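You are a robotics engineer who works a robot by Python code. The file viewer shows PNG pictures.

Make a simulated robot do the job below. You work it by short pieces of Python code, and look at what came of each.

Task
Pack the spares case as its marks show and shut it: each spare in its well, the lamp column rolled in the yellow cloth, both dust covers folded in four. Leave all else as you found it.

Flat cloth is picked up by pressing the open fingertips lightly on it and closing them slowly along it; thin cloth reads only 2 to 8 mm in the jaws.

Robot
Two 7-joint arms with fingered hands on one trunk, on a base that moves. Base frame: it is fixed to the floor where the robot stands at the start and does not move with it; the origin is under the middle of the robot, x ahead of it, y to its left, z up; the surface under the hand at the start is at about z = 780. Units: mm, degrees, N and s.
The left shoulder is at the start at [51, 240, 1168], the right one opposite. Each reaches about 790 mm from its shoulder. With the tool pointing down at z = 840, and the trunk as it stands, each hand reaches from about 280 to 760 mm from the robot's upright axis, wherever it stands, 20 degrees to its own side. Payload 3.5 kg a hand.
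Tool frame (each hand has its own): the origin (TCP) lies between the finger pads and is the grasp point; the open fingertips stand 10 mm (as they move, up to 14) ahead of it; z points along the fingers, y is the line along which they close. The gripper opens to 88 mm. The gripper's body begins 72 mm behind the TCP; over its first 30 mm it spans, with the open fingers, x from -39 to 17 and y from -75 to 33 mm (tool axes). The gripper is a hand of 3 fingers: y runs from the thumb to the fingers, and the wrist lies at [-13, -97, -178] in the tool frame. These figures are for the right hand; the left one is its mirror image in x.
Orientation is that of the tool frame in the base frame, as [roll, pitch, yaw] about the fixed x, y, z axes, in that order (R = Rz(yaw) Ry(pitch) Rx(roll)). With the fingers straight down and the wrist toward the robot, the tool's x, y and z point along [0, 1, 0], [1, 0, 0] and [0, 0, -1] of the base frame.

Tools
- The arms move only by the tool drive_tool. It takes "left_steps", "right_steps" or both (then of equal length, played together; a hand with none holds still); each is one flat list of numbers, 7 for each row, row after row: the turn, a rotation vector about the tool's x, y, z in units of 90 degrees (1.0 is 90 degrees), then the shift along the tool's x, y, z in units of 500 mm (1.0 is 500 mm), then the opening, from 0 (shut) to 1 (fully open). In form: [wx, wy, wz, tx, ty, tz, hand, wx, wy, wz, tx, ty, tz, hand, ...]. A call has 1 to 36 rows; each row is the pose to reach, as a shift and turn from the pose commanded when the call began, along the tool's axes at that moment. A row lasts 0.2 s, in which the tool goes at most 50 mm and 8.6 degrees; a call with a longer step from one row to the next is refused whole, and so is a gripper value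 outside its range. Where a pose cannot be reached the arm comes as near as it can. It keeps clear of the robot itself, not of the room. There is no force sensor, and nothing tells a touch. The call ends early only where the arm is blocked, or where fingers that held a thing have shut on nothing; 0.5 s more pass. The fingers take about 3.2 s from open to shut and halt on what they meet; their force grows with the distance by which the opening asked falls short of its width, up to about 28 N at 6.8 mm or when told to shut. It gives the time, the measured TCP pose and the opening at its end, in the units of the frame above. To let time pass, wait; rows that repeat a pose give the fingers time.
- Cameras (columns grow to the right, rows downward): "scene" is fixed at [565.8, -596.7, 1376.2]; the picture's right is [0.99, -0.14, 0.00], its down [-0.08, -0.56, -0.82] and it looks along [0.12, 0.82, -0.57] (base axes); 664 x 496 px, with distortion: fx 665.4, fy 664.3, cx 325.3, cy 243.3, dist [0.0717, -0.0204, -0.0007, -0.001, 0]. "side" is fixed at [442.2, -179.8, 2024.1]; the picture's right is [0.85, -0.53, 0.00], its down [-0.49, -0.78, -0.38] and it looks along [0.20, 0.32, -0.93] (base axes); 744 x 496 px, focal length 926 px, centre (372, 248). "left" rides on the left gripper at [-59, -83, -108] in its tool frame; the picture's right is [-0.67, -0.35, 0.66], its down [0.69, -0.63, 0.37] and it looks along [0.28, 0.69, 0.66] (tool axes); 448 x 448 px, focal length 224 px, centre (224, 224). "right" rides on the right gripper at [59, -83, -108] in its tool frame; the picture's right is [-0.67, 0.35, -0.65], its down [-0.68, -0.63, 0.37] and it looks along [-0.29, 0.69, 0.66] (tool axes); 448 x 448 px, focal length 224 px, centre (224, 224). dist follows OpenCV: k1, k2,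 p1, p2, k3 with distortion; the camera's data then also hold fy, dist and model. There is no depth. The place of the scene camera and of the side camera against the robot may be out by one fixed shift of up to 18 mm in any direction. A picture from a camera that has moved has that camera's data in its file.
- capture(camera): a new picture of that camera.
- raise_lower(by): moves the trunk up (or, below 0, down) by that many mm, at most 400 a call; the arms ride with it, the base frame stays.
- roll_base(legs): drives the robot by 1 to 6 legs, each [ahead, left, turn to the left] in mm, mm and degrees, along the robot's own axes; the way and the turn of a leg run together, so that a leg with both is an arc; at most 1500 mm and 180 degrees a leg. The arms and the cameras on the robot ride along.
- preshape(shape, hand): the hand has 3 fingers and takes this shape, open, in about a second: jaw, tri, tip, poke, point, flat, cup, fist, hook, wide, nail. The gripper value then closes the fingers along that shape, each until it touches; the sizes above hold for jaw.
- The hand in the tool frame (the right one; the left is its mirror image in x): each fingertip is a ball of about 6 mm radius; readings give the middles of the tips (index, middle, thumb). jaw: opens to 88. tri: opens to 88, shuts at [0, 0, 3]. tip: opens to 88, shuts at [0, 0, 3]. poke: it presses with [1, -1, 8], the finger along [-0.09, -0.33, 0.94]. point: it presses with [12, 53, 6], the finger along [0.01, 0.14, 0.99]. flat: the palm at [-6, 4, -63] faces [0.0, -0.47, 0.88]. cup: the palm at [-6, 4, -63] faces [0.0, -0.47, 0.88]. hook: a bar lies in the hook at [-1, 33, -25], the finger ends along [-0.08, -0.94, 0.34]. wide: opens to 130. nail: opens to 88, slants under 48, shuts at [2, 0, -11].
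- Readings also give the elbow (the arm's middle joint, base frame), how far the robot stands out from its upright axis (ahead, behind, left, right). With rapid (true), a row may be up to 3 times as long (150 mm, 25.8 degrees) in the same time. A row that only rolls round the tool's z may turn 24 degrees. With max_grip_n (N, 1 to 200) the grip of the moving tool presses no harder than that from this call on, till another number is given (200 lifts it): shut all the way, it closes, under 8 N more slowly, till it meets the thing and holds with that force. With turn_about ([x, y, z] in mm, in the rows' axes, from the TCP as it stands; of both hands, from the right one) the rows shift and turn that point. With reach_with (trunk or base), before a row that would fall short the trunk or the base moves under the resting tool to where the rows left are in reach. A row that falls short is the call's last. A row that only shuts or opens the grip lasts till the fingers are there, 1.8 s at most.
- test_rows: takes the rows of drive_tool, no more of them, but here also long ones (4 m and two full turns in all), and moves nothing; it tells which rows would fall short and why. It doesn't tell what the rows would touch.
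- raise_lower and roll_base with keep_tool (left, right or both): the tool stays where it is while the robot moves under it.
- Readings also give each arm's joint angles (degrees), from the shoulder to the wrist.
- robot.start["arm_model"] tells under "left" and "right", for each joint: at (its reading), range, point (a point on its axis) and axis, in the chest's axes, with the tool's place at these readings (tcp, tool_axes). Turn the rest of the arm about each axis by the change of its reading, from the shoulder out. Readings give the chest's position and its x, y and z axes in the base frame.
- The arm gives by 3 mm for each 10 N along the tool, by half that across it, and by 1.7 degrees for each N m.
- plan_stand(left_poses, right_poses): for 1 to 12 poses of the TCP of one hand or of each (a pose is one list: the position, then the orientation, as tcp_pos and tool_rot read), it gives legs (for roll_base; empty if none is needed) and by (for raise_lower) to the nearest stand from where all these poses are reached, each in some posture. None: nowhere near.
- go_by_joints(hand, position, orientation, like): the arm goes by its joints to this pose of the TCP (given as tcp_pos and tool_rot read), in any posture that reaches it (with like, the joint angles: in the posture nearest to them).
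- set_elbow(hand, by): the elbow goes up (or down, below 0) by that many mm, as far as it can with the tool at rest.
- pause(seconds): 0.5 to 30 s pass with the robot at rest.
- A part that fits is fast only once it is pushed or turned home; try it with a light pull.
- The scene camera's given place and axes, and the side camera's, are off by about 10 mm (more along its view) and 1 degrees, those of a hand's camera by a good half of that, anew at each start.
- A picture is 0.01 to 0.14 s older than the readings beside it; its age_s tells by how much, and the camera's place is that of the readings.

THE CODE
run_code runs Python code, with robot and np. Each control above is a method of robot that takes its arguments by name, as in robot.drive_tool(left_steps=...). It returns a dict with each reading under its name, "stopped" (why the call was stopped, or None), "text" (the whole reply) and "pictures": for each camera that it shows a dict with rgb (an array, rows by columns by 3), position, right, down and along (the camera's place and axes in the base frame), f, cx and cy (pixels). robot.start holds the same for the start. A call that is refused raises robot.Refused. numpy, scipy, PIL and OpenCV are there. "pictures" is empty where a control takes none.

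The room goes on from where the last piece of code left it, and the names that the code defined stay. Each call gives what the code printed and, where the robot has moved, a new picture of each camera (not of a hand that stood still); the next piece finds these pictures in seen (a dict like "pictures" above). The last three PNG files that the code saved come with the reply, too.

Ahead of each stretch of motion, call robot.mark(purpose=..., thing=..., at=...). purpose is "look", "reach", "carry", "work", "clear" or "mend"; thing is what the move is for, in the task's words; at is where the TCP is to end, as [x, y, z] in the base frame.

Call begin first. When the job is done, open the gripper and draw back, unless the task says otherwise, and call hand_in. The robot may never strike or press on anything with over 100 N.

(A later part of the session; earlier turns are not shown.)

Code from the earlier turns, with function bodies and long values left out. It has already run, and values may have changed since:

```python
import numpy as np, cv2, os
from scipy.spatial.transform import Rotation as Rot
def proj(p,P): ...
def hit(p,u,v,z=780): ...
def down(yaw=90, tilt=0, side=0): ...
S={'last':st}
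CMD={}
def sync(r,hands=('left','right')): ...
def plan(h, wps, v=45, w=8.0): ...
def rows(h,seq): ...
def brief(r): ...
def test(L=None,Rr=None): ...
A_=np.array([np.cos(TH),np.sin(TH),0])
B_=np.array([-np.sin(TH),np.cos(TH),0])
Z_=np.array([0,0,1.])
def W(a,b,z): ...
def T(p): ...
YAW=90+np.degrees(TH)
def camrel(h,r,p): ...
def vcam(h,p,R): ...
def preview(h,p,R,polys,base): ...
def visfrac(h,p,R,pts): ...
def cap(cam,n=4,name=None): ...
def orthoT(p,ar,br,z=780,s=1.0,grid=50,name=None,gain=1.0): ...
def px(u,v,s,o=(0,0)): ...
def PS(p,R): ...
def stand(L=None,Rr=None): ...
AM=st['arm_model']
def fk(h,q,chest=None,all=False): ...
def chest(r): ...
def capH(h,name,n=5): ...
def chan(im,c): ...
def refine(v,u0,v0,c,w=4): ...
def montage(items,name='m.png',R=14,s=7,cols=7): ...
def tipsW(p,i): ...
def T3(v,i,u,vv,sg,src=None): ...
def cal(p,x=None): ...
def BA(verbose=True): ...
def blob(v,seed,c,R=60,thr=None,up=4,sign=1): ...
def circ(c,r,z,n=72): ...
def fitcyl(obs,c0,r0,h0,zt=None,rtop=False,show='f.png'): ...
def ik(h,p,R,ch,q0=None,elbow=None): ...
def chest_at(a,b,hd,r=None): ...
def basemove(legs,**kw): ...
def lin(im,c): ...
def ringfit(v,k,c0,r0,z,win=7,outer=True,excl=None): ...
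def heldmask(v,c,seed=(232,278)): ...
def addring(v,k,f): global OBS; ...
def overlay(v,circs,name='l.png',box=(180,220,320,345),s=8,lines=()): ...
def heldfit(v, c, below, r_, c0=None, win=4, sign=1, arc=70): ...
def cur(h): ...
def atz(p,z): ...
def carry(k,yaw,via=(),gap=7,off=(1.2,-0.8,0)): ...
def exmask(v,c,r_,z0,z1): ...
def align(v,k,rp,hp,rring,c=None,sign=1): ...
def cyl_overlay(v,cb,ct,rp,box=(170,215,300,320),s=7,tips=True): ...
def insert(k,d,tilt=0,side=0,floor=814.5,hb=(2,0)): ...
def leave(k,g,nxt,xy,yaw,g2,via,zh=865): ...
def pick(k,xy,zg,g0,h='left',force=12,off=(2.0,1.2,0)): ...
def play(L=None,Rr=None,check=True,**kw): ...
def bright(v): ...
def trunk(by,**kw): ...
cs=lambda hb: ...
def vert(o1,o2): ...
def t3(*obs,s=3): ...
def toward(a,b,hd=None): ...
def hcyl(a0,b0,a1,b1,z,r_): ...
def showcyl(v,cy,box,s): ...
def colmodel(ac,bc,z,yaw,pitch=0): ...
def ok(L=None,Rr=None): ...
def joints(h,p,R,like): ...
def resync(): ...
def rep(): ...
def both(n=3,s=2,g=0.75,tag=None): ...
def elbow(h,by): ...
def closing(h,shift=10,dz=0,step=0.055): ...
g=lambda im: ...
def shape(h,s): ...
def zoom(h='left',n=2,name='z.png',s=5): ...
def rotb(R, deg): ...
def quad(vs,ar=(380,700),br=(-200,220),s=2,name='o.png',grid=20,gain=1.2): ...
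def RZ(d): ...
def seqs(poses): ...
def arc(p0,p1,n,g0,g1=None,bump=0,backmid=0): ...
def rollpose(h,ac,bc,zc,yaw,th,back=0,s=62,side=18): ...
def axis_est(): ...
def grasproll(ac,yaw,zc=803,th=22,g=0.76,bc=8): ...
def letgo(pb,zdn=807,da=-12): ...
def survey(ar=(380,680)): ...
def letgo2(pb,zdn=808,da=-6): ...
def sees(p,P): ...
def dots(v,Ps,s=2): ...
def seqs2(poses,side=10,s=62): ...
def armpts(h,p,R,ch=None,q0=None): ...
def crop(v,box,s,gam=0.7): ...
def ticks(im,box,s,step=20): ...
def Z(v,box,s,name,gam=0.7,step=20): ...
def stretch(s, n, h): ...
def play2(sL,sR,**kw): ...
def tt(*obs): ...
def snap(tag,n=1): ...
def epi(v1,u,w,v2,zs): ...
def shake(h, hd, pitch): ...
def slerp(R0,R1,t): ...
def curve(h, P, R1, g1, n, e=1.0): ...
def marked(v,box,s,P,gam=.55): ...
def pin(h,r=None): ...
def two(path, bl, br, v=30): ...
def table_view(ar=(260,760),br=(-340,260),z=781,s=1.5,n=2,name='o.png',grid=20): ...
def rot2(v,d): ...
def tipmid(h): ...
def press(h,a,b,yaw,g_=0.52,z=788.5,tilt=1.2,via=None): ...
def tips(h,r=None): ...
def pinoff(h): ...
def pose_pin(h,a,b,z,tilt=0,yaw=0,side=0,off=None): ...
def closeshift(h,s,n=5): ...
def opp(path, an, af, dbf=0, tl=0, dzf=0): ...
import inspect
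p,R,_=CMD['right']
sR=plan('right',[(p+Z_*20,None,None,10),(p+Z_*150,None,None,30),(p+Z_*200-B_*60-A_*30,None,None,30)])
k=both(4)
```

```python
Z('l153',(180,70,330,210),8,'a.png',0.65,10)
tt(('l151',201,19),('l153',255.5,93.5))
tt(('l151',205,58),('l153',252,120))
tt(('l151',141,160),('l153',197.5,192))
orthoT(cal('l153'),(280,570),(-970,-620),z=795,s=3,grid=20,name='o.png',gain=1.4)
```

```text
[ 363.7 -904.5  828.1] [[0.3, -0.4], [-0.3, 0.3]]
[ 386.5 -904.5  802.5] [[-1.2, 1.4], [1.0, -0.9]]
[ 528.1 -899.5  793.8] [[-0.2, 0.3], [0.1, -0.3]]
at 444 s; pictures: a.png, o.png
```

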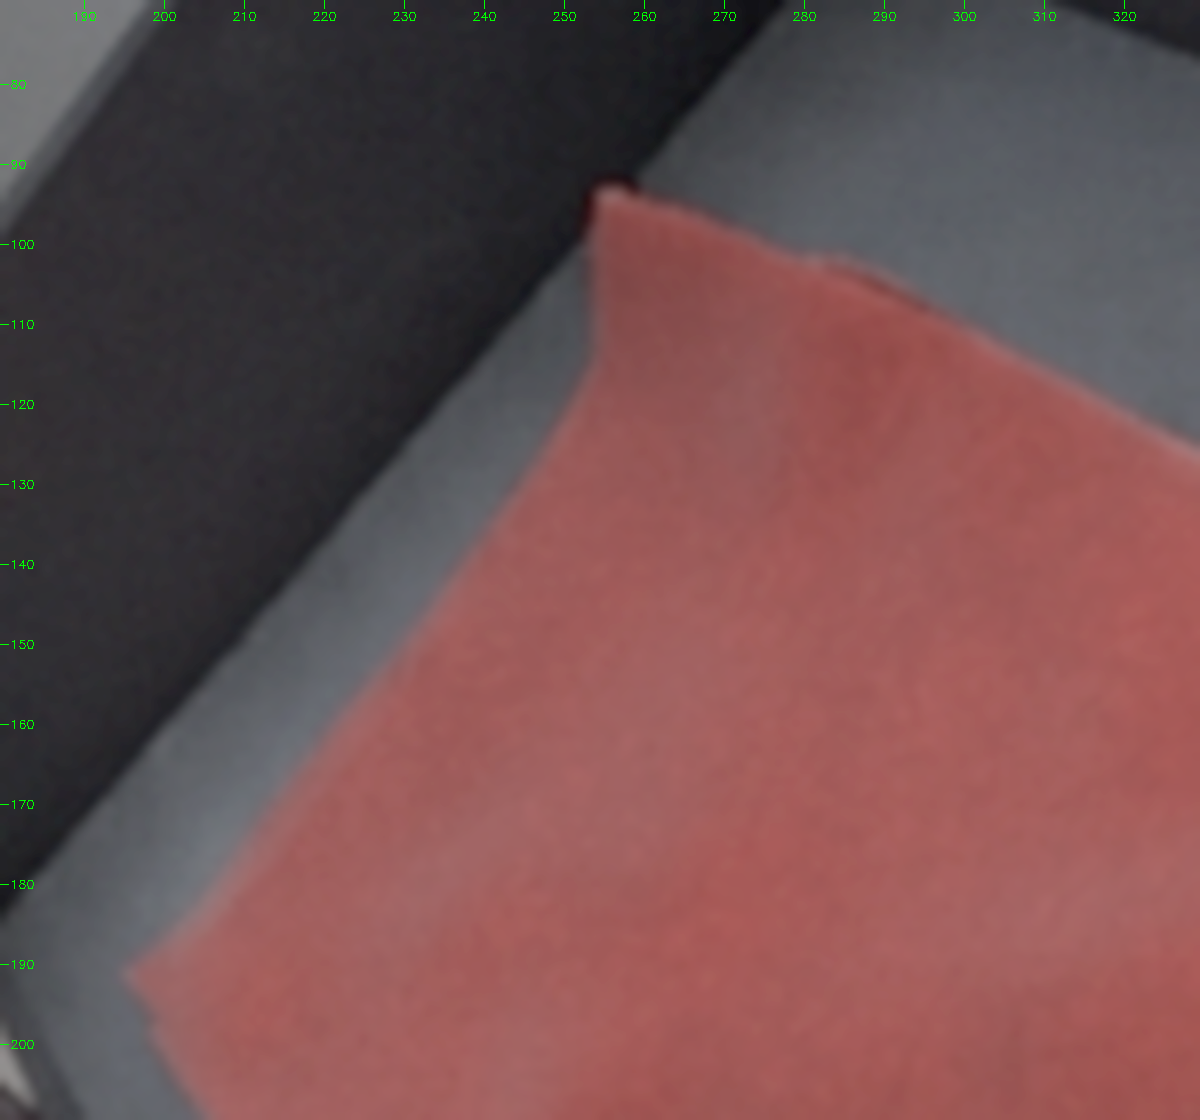

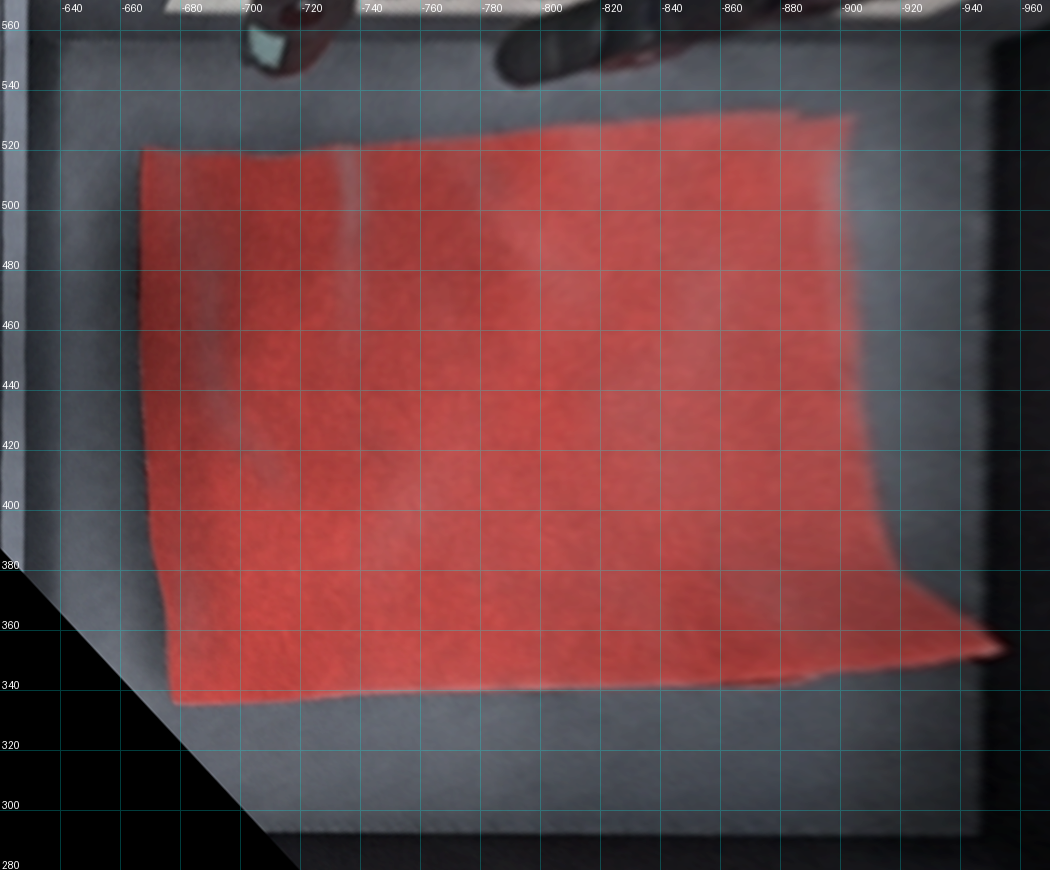

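```python
p1=W(325,-955,955);R1=down(YAW,0)
robot.mark(purpose='look',thing='red dust cover',at=p1.tolist())
sR=curve('right',[W(330,-900,1010),p1],R1,0.36,13)
print(ok(Rr=sR), armpts('right',p1,R1))
r=play(Rr=sR)
k=both(5)
print(proj(cal(f'r{k}'),W(364,-904,828)))
```

```text
right hand would fall short: row 6, 7, 8, 9, 10, 11, 12, 13 (row 6: joint 4 at its end (1 is at the shoulder); short by 6.0 mm and 2.0 degrees; the last pose is in reach with the trunk moved by 50.0 mm; with reach_with the robot l (array([  33.,   32.,  -34.,  141.,   91., -161.,  129.]), np.float64(45.3), 'sh', [51.0, -1048.0, 1180.0], 'el', [210.0, -1175.0, 956.0], 'wr', [276.0, -952.0, 1124.0])
Traceback (most recent call last):
  File "code164", line 6, in <module>
    r=play(Rr=sR)
  File "code37", line 11, in play
    if 'every row is in reach' not in t: raise RuntimeError(t)
                                         ^^^^^^^^^^^^^^^^^^^^^
RuntimeError: right hand would fall short: row 6, 7, 8, 9, 10, 11, 12, 13 (row 6: joint 4 at its end (1 is at the shoulder); short by 6.0 mm and 2.0 degrees; the last pose is in reach with the trunk moved by 50.0 mm; with reach_with the robot looks for a place from which the rows are in reach)
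right fingertips at the last pose, as now bent (base frame): [[186.0, -999.0, 952.0], [160.0, -1001.0, 995.0], [141.0, -991.0, 952.0]]
at 444 s; pictures: scene, side
```

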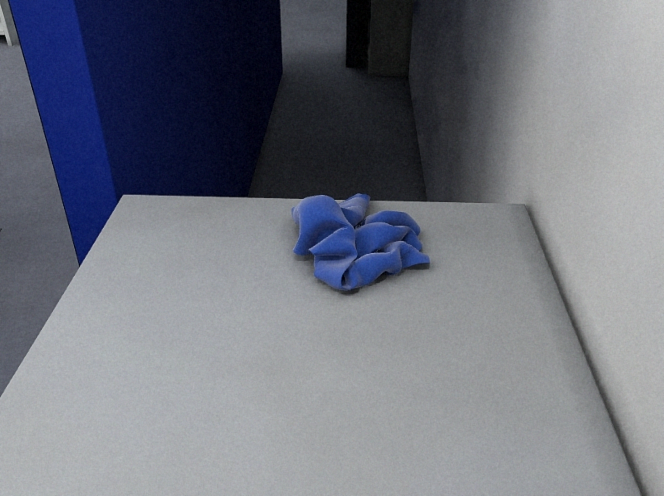

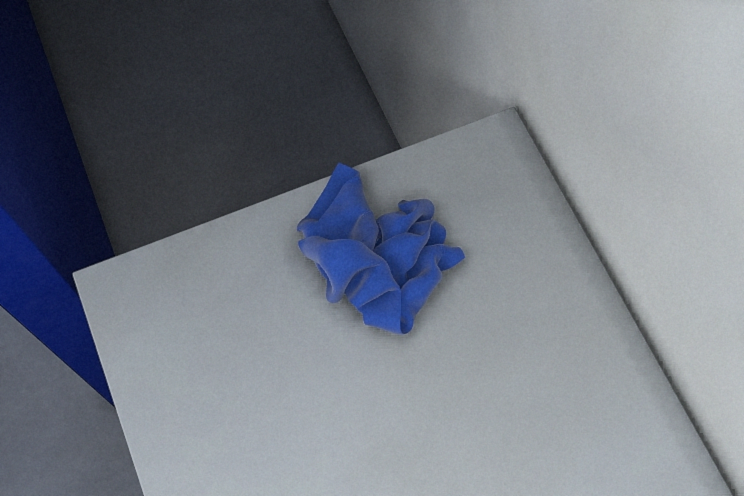

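```python
for yaw,a,b,z in[(45,385,-915,925),(60,385,-915,925),(70,385,-915,925)]:
    p1=W(a,b,z);R1=down(YAW+yaw,0)
    sR=curve('right',[W(360,-850,990),p1],R1,0.36,8)
    o=ok(Rr=sR);print(yaw,o, armpts('right',p1,R1))
    if o is True: break
robot.mark(purpose='reach',thing='red dust cover',at=p1.tolist())
r=play(Rr=sR)
k=both(5)
print(proj(cal(f'r{k}'),W(364,-904,828)))
```

```text
45 True (array([ 52.,  61., -56., 133.,  70., -74.,  59.]), np.float64(0.0), 'sh', [56.0, -1047.0, 1184.0], 'el', [243.0, -1268.0, 1095.0], 'wr', [325.0, -993.0, 1103.0])
t=446.2 stop=None
 left: [371.7, -757.0, 915.8] [-173.4, 0.2, -9.4] w=32.2 el=[224.0, -451.0, 1113.0] q=[66.0, 49.4, -58.4, 89.6, 118.7, -79.4, -21.5]
 right: [229.6, -967.0, 924.7] [-179.9, 0.1, 125.5] w=32.2 el=[33.0, -1292.0, 1111.0] q=[55.2, 62.9, -59.8, 133.5, 68.8, -71.9, 60.8]
 base=[-136.2, -800.2, -8.8] chest=[-134.0, -798.7, 1181.9] trunk=[-257.0, 197.0]
views 154
[116.53 285.52]
at 446 s; pictures: scene, right, side, lr.png
```

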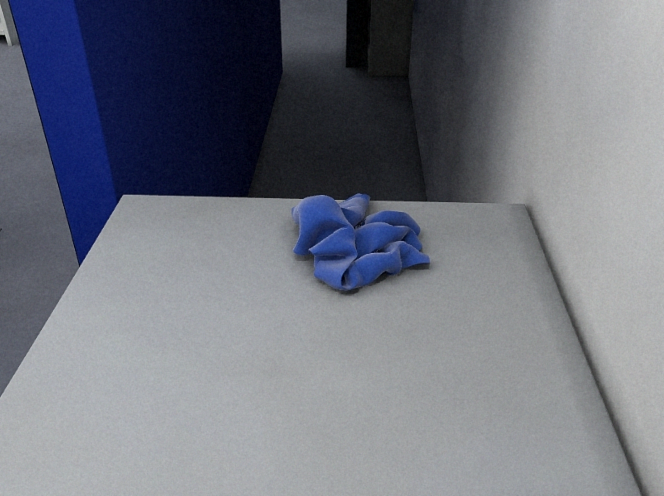

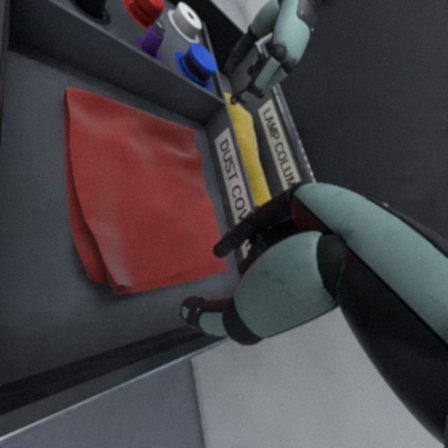

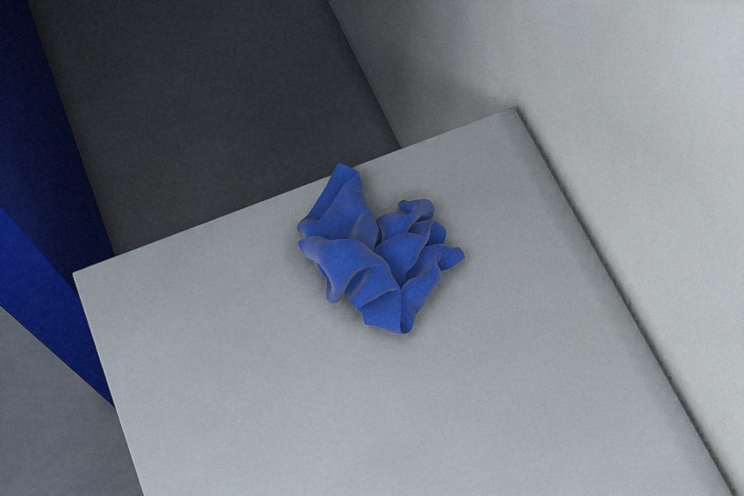

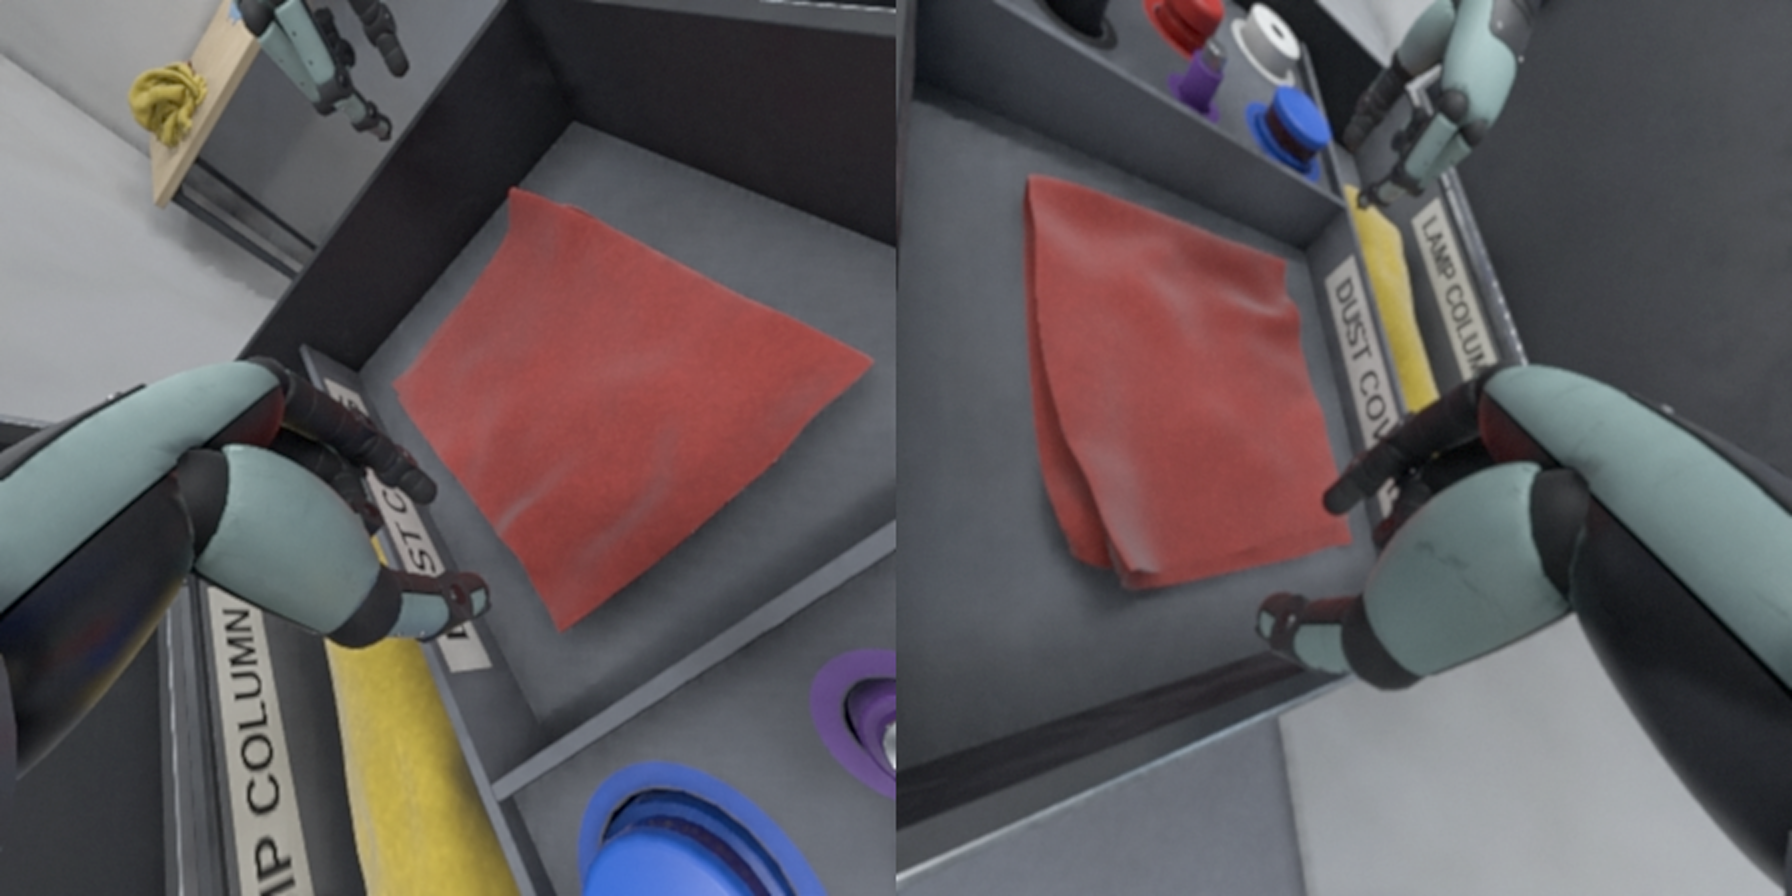

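```python
capH('right','r154',10)
Z('r154',(55,190,175,310),9,'a.png',0.6,10)
tt(('l151',201,19),('l153',255.5,93.5),('r154',116,287))
for u,v in[(87,275),(95,282),(106,284),(112,291),(118,294),(130,286),(228,272),(222,265)]:
    print((u,v),[T(hit(cal('r154'),u,v,z)).round().tolist() for z in (792,805,820)])
```

```text
[ 363.5 -905.1  827.8] [[0.4, -0.3], [-0.3, 0.2], [0.0, -0.0]]
(87, 275) [[351.0, -886.0, 792.0], [348.0, -889.0, 805.0], [344.0, -891.0, 820.0]]
(95, 282) [[358.0, -894.0, 792.0], [354.0, -896.0, 805.0], [350.0, -898.0, 820.0]]
(106, 284) [[367.0, -897.0, 792.0], [363.0, -899.0, 805.0], [358.0, -901.0, 820.0]]
(112, 291) [[372.0, -904.0, 792.0], [368.0, -906.0, 805.0], [363.0, -907.0, 820.0]]
(118, 294) [[377.0, -908.0, 792.0], [373.0, -909.0, 805.0], [367.0, -910.0, 820.0]]
(130, 286) [[390.0, -902.0, 792.0], [384.0, -904.0, 805.0], [378.0, -905.0, 820.0]]
(228, 272) [[535.0, -904.0, 792.0], [522.0, -905.0, 805.0], [507.0, -906.0, 820.0]]
(222, 265) [[526.0, -892.0, 792.0], [513.0, -894.0, 805.0], [499.0, -896.0, 820.0]]
at 446 s; pictures: a.png
```

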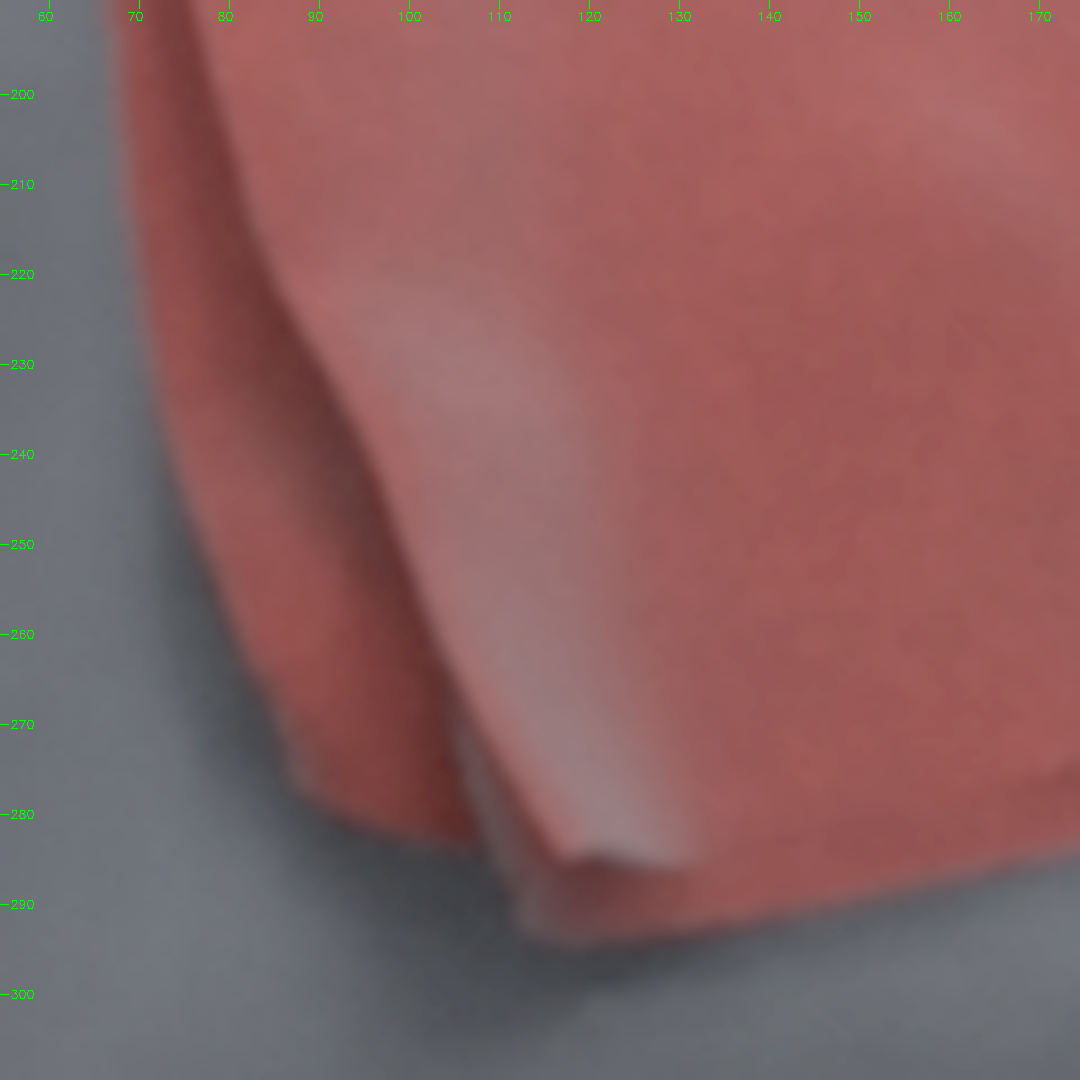

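```python
cap('side',16,'siB');cap('scene',16,'scB')
Z('siB',(285,150,480,345),6,'a.png',0.6,10)
Z('scB',(280,180,445,305),7,'b.png',0.6,10)
print(S['last']['stands out'])
tt(('siB',464,256),('scB',429,262))
```

```text
[570.0, 250.0, 470.0, 530.0]
[774.9 305.9 790.7] [[0.3, -0.1], [-0.3, 0.1]]
at 446 s; pictures: a.png, b.png
```

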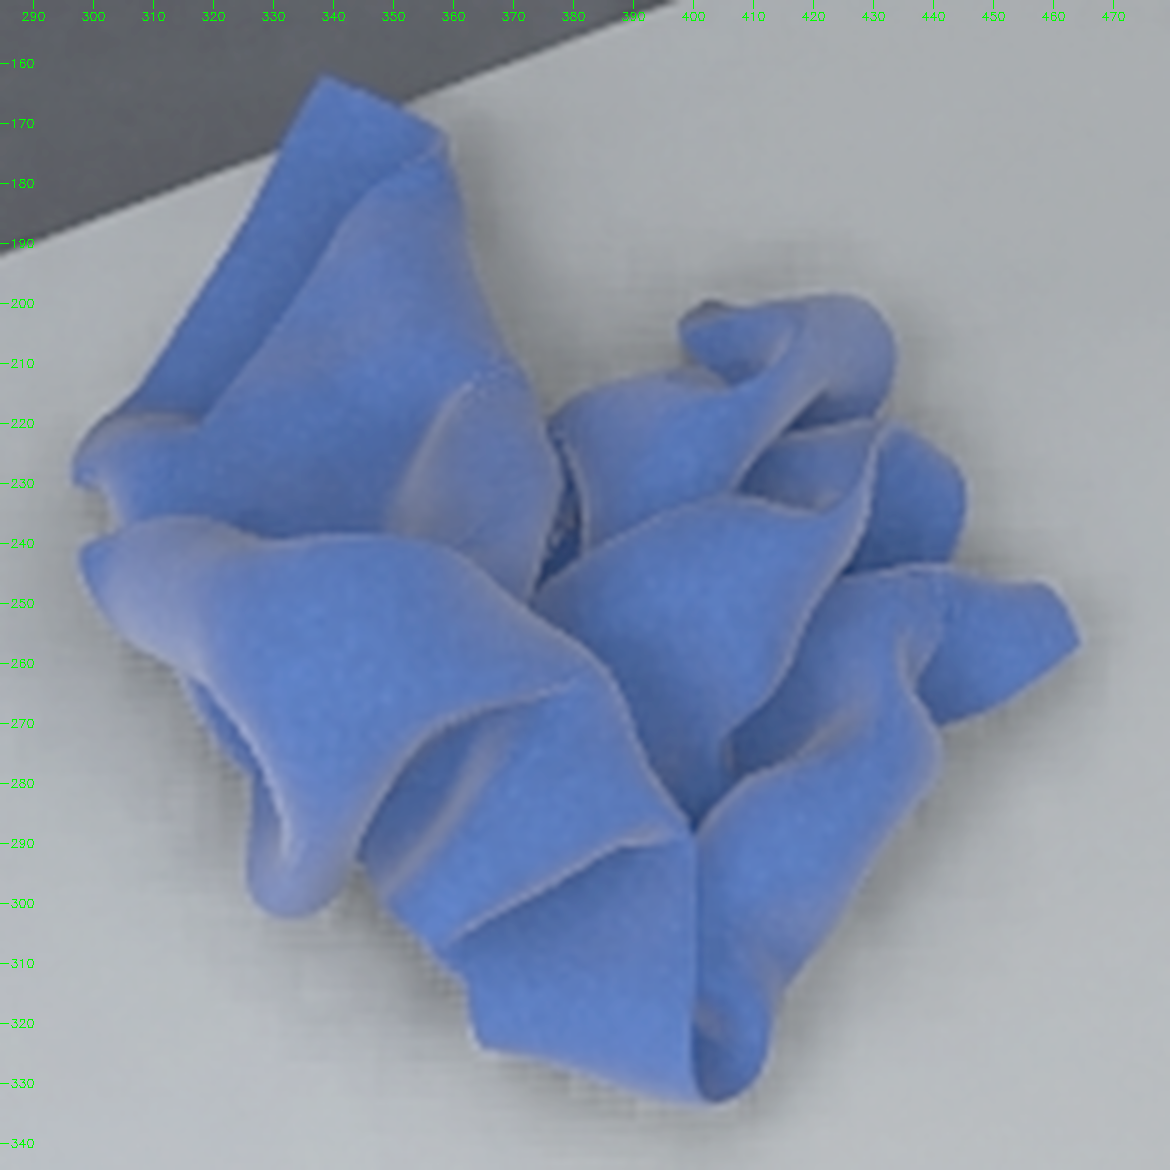

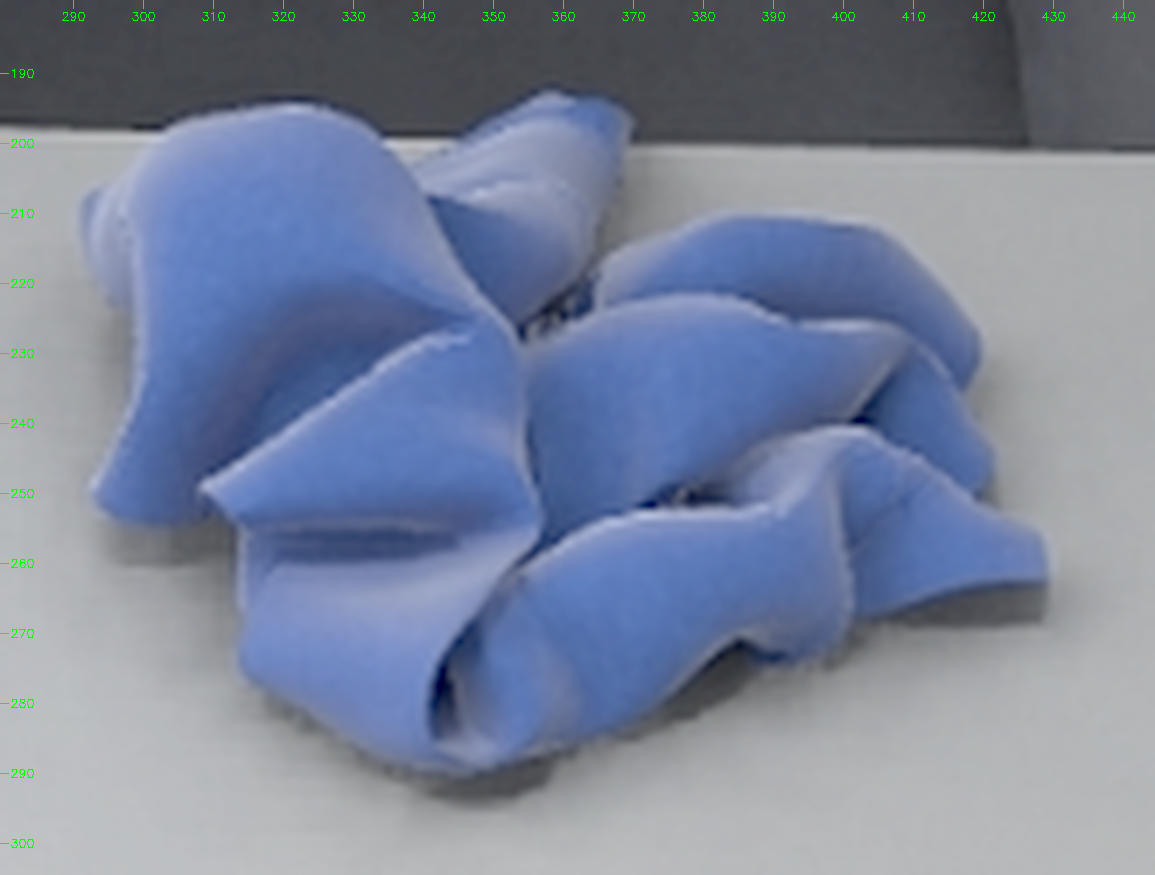

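```python
print(robot.start['text'][:2500])
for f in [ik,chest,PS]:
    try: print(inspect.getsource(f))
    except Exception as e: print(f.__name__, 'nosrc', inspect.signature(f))
for tl in (0,10,20):
    stand(L=[(W(765,305,789),down(YAW+10,tl))])
```

```text
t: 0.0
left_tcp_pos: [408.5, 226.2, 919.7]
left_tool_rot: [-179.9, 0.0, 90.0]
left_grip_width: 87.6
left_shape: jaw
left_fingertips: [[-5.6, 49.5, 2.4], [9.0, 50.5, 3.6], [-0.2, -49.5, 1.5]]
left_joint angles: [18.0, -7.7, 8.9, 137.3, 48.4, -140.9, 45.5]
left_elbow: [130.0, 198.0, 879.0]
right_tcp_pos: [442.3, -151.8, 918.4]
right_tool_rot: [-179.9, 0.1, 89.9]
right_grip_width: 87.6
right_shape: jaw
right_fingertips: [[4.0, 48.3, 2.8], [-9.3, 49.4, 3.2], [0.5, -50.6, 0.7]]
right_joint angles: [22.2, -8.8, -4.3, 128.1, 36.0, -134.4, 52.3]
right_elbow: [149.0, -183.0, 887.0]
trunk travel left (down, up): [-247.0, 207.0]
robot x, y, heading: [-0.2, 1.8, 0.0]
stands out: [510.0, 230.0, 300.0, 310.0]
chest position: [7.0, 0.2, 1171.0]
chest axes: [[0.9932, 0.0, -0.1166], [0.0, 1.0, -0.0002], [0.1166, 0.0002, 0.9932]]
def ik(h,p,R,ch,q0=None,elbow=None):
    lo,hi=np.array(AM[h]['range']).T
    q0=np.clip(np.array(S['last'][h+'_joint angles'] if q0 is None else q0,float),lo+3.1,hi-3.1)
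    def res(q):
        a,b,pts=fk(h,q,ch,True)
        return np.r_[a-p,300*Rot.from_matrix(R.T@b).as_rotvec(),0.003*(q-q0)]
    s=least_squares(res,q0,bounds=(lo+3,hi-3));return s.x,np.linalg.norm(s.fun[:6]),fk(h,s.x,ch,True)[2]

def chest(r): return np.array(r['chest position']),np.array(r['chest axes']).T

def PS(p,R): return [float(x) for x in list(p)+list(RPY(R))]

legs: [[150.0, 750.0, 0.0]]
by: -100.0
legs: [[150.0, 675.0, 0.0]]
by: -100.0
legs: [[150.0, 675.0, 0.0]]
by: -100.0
at 446 s; pictures: scene, side
```

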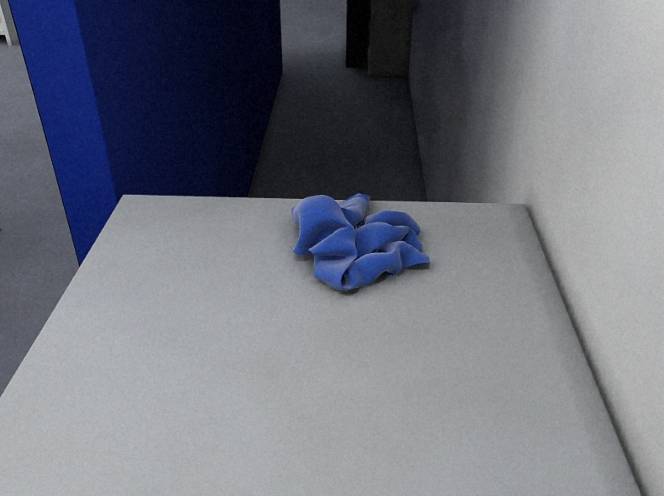

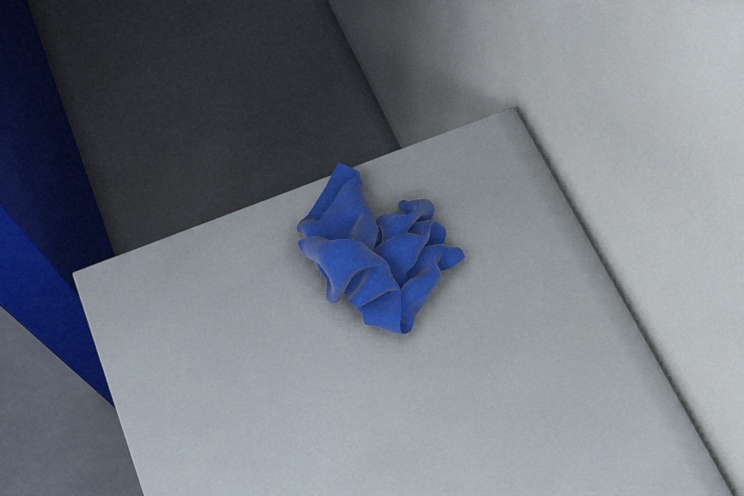

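```python
def chest_at(a,b,hd_t,dz=0):
    x,y,t=S['last']['robot x, y, heading'];c,M=chest(S['last'])
    Rz=Rot.from_euler('z',(hd_t-9.5)-t,degrees=True).as_matrix()
    return W(a,b,0)+Rz@(c-np.array([x,y,0]))+Z_*dz,Rz@M
for hd in(0,-10,-15,-20,-25):
  for tl in (5,15):
    print(hd,tl,armpts('left',W(765,308,789),down(YAW+5,tl),chest_at(12,-75,hd),q0=[60,10,-20,50,60,-100,40]))
print(AM['left']['range'])
tt(('siB',458,247.5),('scB',428,256))
tt(('siB',440,270),('scB',401,268))
tt(('siB',440,245),('scB',402,241))
tt(('siB',358,307),('scB',308.5,249))
orthoT(cal('siB'),(680,820),(230,380),z=792,s=6,grid=10,name='o.png',gain=1.0)
```

```text
0 5 (array([ 70.,  30., -85.,  11., 114., -25.,   1.]), np.float64(48.8), 'sh', [72.0, 163.0, 1189.0], 'el', [344.0, 231.0, 1076.0], 'wr', [603.0, 296.0, 969.0])
0 15 (array([ 68.,  30., -87.,  11., 121., -12.,  -9.]), np.float64(34.3), 'sh', [72.0, 163.0, 1189.0], 'el', [338.0, 232.0, 1064.0], 'wr', [592.0, 298.0, 946.0])
-10 5 (array([ 64.,  30.,  84.,  11., -24., -35., -22.]), np.float64(18.2), 'sh', [111.0, 150.0, 1188.0], 'el', [379.0, 229.0, 1072.0], 'wr', [634.0, 304.0, 962.0])
-10 15 (array([ 61.,  29.,  74.,  11.,   0., -25., -38.]), np.float64(3.5), 'sh', [111.0, 150.0, 1187.0], 'el', [373.0, 231.0, 1059.0], 'wr', [622.0, 307.0, 937.0])
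-15 5 (array([ 60.,  35.,  72.,  11.,  -8., -38., -21.]), np.float64(4.9), 'sh', [130.0, 141.0, 1187.0], 'el', [395.0, 227.0, 1070.0], 'wr', [647.0, 309.0, 959.0])
-15 15 (array([ 43.,  43., -12.,  32.,  54., -27.,   6.]), np.float64(0.0), 'sh', [126.0, 143.0, 1183.0], 'el', [356.0, 263.0, 1026.0], 'wr', [625.0, 309.0, 936.0])
-20 5 (array([ 42.,  48.,  -6.,  29.,  60., -41.,   6.]), np.float64(0.0), 'sh', [145.0, 132.0, 1183.0], 'el', [383.0, 252.0, 1040.0], 'wr', [652.0, 311.0, 958.0])
-20 15 (array([ 32.,  47.,  -4.,  42.,  50., -31.,  13.]), np.float64(0.0), 'sh', [142.0, 134.0, 1181.0], 'el', [350.0, 275.0, 1012.0], 'wr', [625.0, 309.0, 936.0])
-25 5 (array([ 31.,  51.,   2.,  39.,  59., -45.,  11.]), np.float64(0.0), 'sh', [160.0, 122.0, 1181.0], 'el', [377.0, 264.0, 1025.0], 'wr', [652.0, 311.0, 958.0])
-25 15 (array([ 22.,  49.,   5.,  49.,  50., -33.,  15.]), np.float64(0.0), 'sh', [157.0, 124.0, 1180.0], 'el', [347.0, 279.0, 1003.0], 'wr', [625.0, 309.0, 936.0])
[[-66.0, 170.0], [-23.0, 147.0], [-147.0, 147.0], [2.0, 144.0], [-164.0, 164.0], [-164.0, 164.0], [-172.0, 172.0]]
[773.7 321.2 790.5] [[0.9, -0.5], [-0.9, 0.2]]
[735.5 302.7 781. ] [[-0.6, 0.4], [0.7, -0.2]]
[739.4 324.7 816. ] [[-2.9, 1.8], [3.1, -0.8]]
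[600.6 282.5 825.8] [[-1.5, 1.1], [1.7, -0.4]]
at 446 s; pictures: o.png
```

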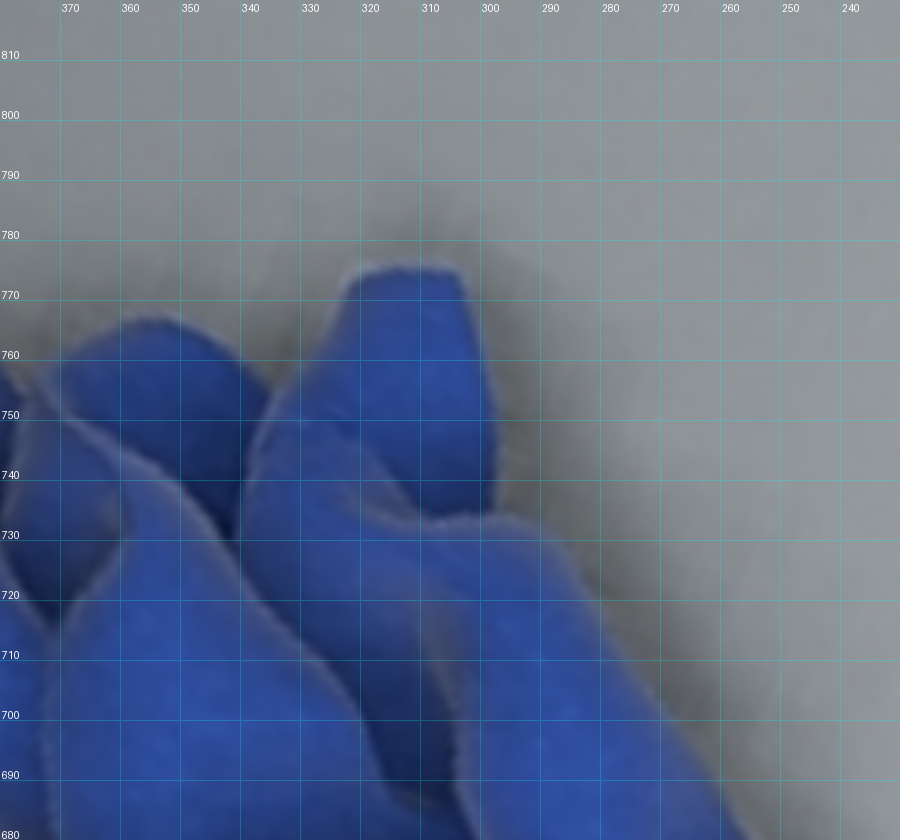

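```python
# travel poses, given in the robot's frame
def RB(f,l,z):
    x,y,t=S['last']['robot x, y, heading'];c,s_=np.cos(np.radians(t)),np.sin(np.radians(t))
    return np.array([x+c*f-s_*l,y+s_*f+c*l,z])
pL=RB(470,330,1000);RL=down(YAW+15,10)
pR=RB(430,-170,1040);RRt=down(YAW+30,30)
sL=curve('left',[CMD['left'][0]+Z_*90,pL],RL,0.34,15)
sR=curve('right',[CMD['right'][0]+Z_*80,pR],RRt,0.36,15)
print(ok(sL,sR));print(armpts('left',pL,RL),armpts('right',pR,RRt))
robot.mark(purpose='clear',thing='red dust cover',at=pL.tolist())
r=play(L=sL[:4],Rr=sR[:4])
k=both(3)
```

```text
True
(array([  24.,   62.,   -9.,  129.,   68., -108.,   90.]), np.float64(0.0), 'sh', [43.0, -570.0, 1180.0], 'el', [143.0, -315.0, 1051.0], 'wr', [338.0, -496.0, 1158.0]) (array([ 18.,  32.,  -0., 141.,  66., -89.,  37.]), np.float64(5.9), 'sh', [46.0, -1050.0, 1179.0], 'el', [141.0, -1202.0, 936.0], 'wr', [293.0, -1076.0, 1145.0])
t=448.3 stop=None
 left: [372.2, -741.1, 956.5] [-177.2, -3.2, 18.2] w=32.2 el=[205.0, -405.0, 1141.0] q=[65.5, 60.3, -57.7, 106.5, 99.3, -66.5, 12.0]
 right: [232.4, -970.8, 964.5] [172.0, 0.8, 121.6] w=32.2 el=[16.0, -1305.0, 1122.0] q=[53.2, 67.1, -54.3, 139.7, 63.1, -70.7, 67.4]
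 base=[-136.2, -800.2, -8.8] chest=[-134.2, -798.3, 1181.9] trunk=[-257.0, 197.0]
views 155
at 448 s; pictures: scene, right, left, side, lr.png
```

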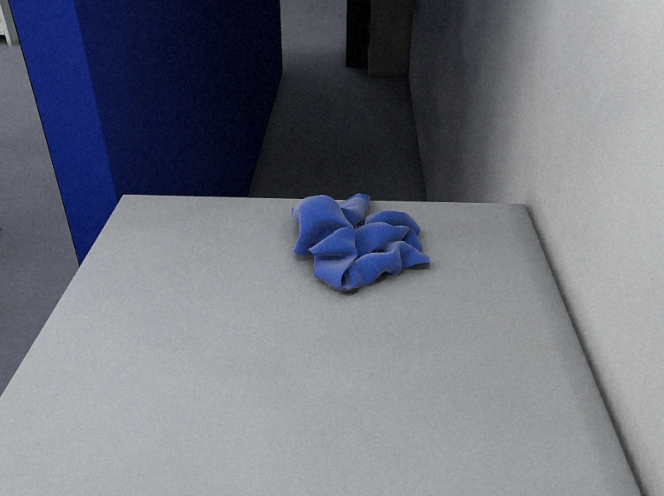

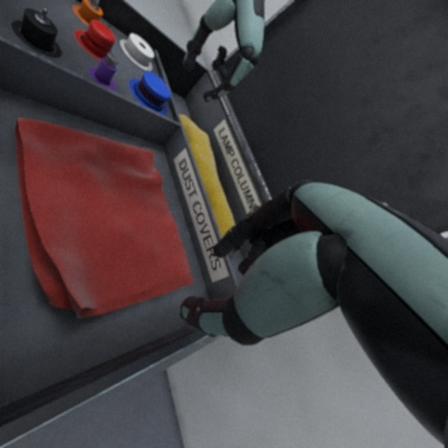

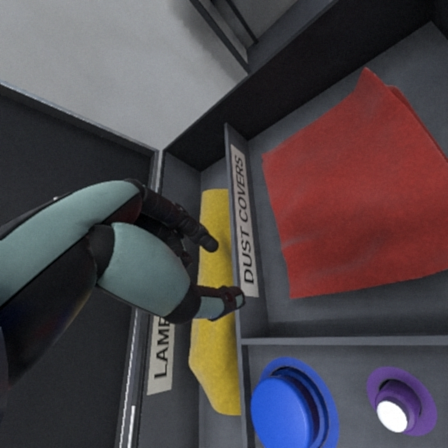

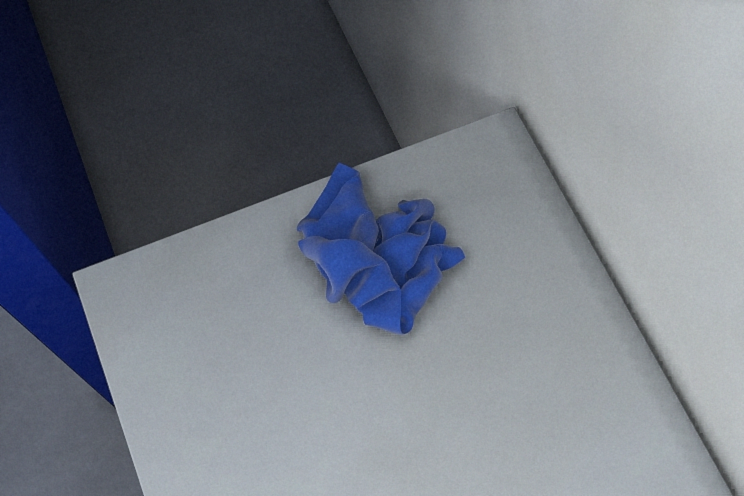

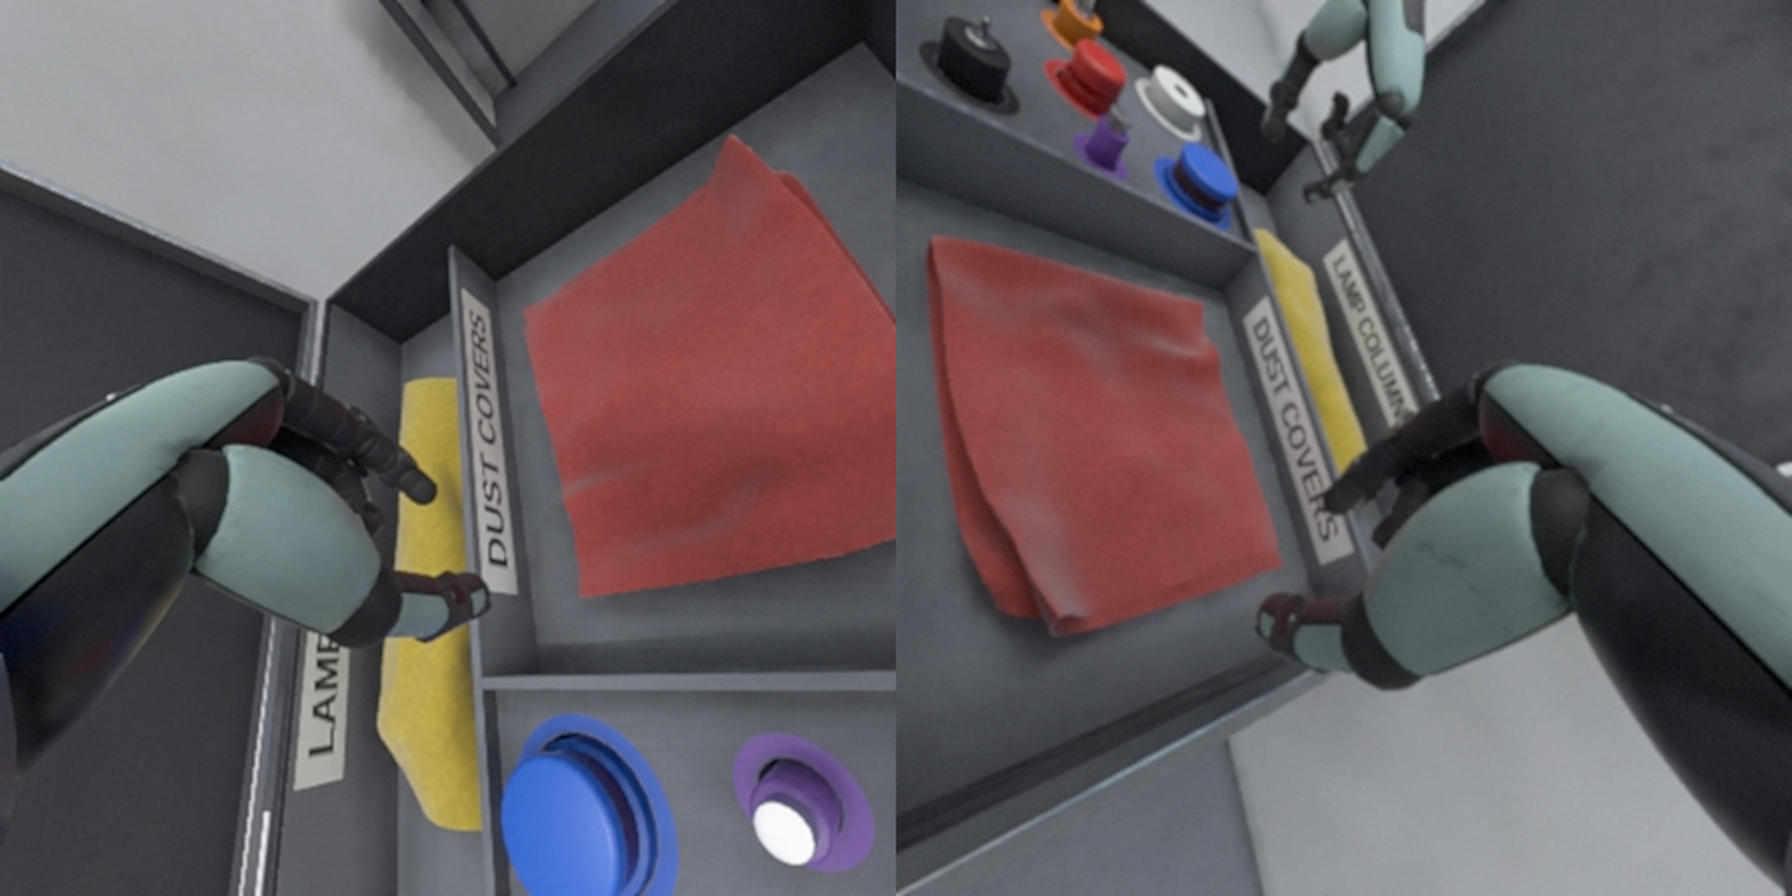

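```python
pL=RB(560,330,1000);RL=down(YAW+15,8)
pR=RB(470,-150,1040);RRt=down(YAW+35,35)
sL=curve('left',[CMD['left'][0]+Z_*40+B_*50,pL],RL,0.34,11)
sR=curve('right',[CMD['right'][0]+Z_*40+A_*30,pR],RRt,0.36,11)
print(ok(sL,sR))
robot.mark(purpose='reach',thing='blue dust cover',at=W(765,309,789).tolist())
r=play(L=sL,Rr=sR)
print(T(np.array(r['left_elbow'])).round(),T(np.array(r['right_elbow'])).round(),r['stands out'],toward(5,-85,-9.5-22))
```

```text
True
t=451.0 stop=None
 left: [468.8, -558.3, 999.7] [171.9, 0.0, 95.4] w=31.1 el=[154.0, -342.0, 1180.0] q=[61.8, 77.4, -55.3, 109.2, 68.7, -78.8, 92.0]
 right: [306.3, -1019.2, 1040.9] [145.1, 0.0, 115.7] w=32.2 el=[-41.0, -1326.0, 1116.0] q=[38.3, 73.5, -36.3, 134.6, 37.8, -42.8, 65.8]
 base=[-136.2, -800.2, -8.8] chest=[-133.9, -798.1, 1180.7] trunk=[-257.0, 197.0]
[ 208. -312. 1180.] [  178. -1315.  1116.] [600.0, 250.0, 560.0, 580.0] [[np.float64(16.13862113583943), np.float64(726.562280310103), 0], [0, 0, -22.7]]
at 451 s; pictures: scene, right, left, side
```

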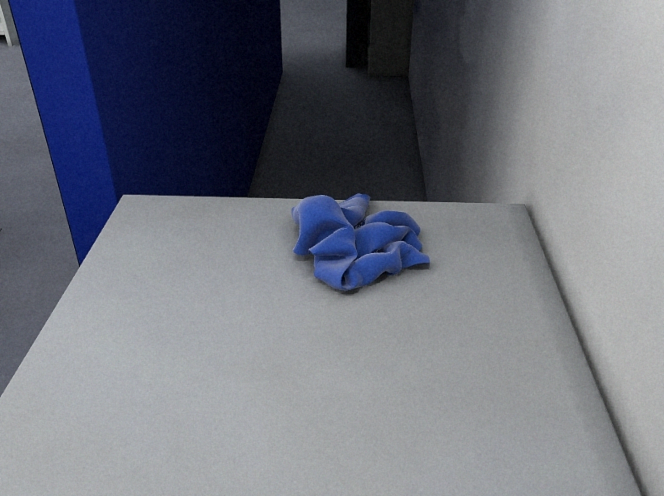

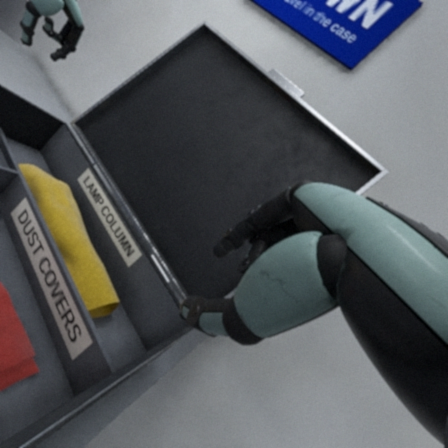

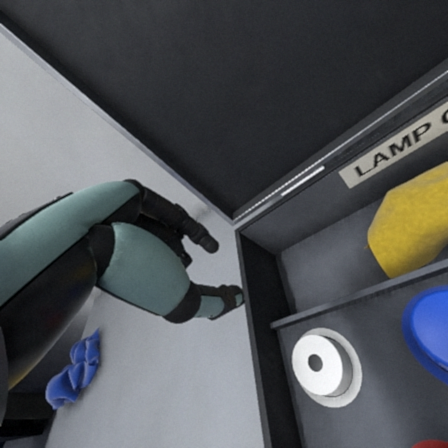

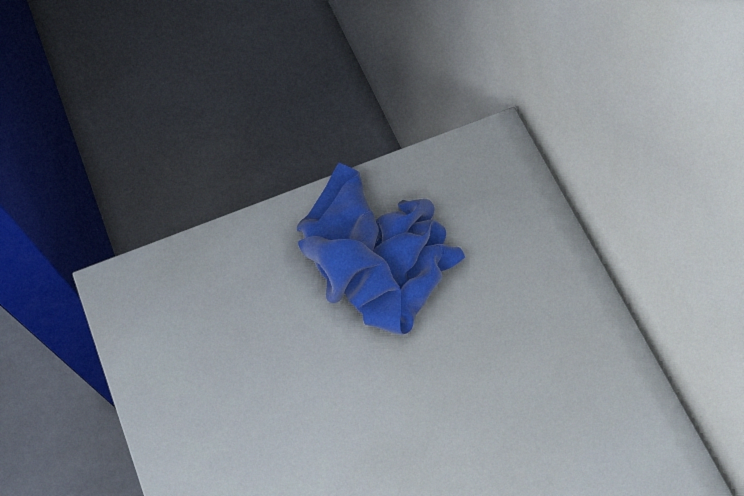

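```python
capH('right','rLid1',10);capH('left','lLid1',6)
r=basemove(toward(5,-90,-9.5-23))
x,y,t=r['robot x, y, heading'];print(T(np.array([x,y,0])),t+9.5,T(np.array(r['left_elbow'])).round(),r['stands out'])
```

```text
t=456.3 stop=None
 left: [649.5, -113.8, 999.4] [172.0, 0.0, 70.9] w=31.1 el=[453.0, 213.0, 1180.0] q=[61.8, 77.4, -55.3, 109.1, 68.8, -78.9, 92.0]
 right: [310.5, -465.5, 1040.3] [145.2, 0.0, 91.1] w=32.2 el=[-133.0, -601.0, 1116.0] q=[38.2, 73.5, -36.3, 134.6, 37.7, -42.8, 65.8]
 base=[-5.0, -76.5, -33.7] chest=[2.0, -81.3, 1180.7] trunk=[-257.0, 198.0]
[  7.69 -76.28   0.  ] -24.200000000000003 [ 412.  285. 1180.] [600.0, 250.0, 560.0, 570.0]
at 456 s; pictures: scene, right, left, side
```

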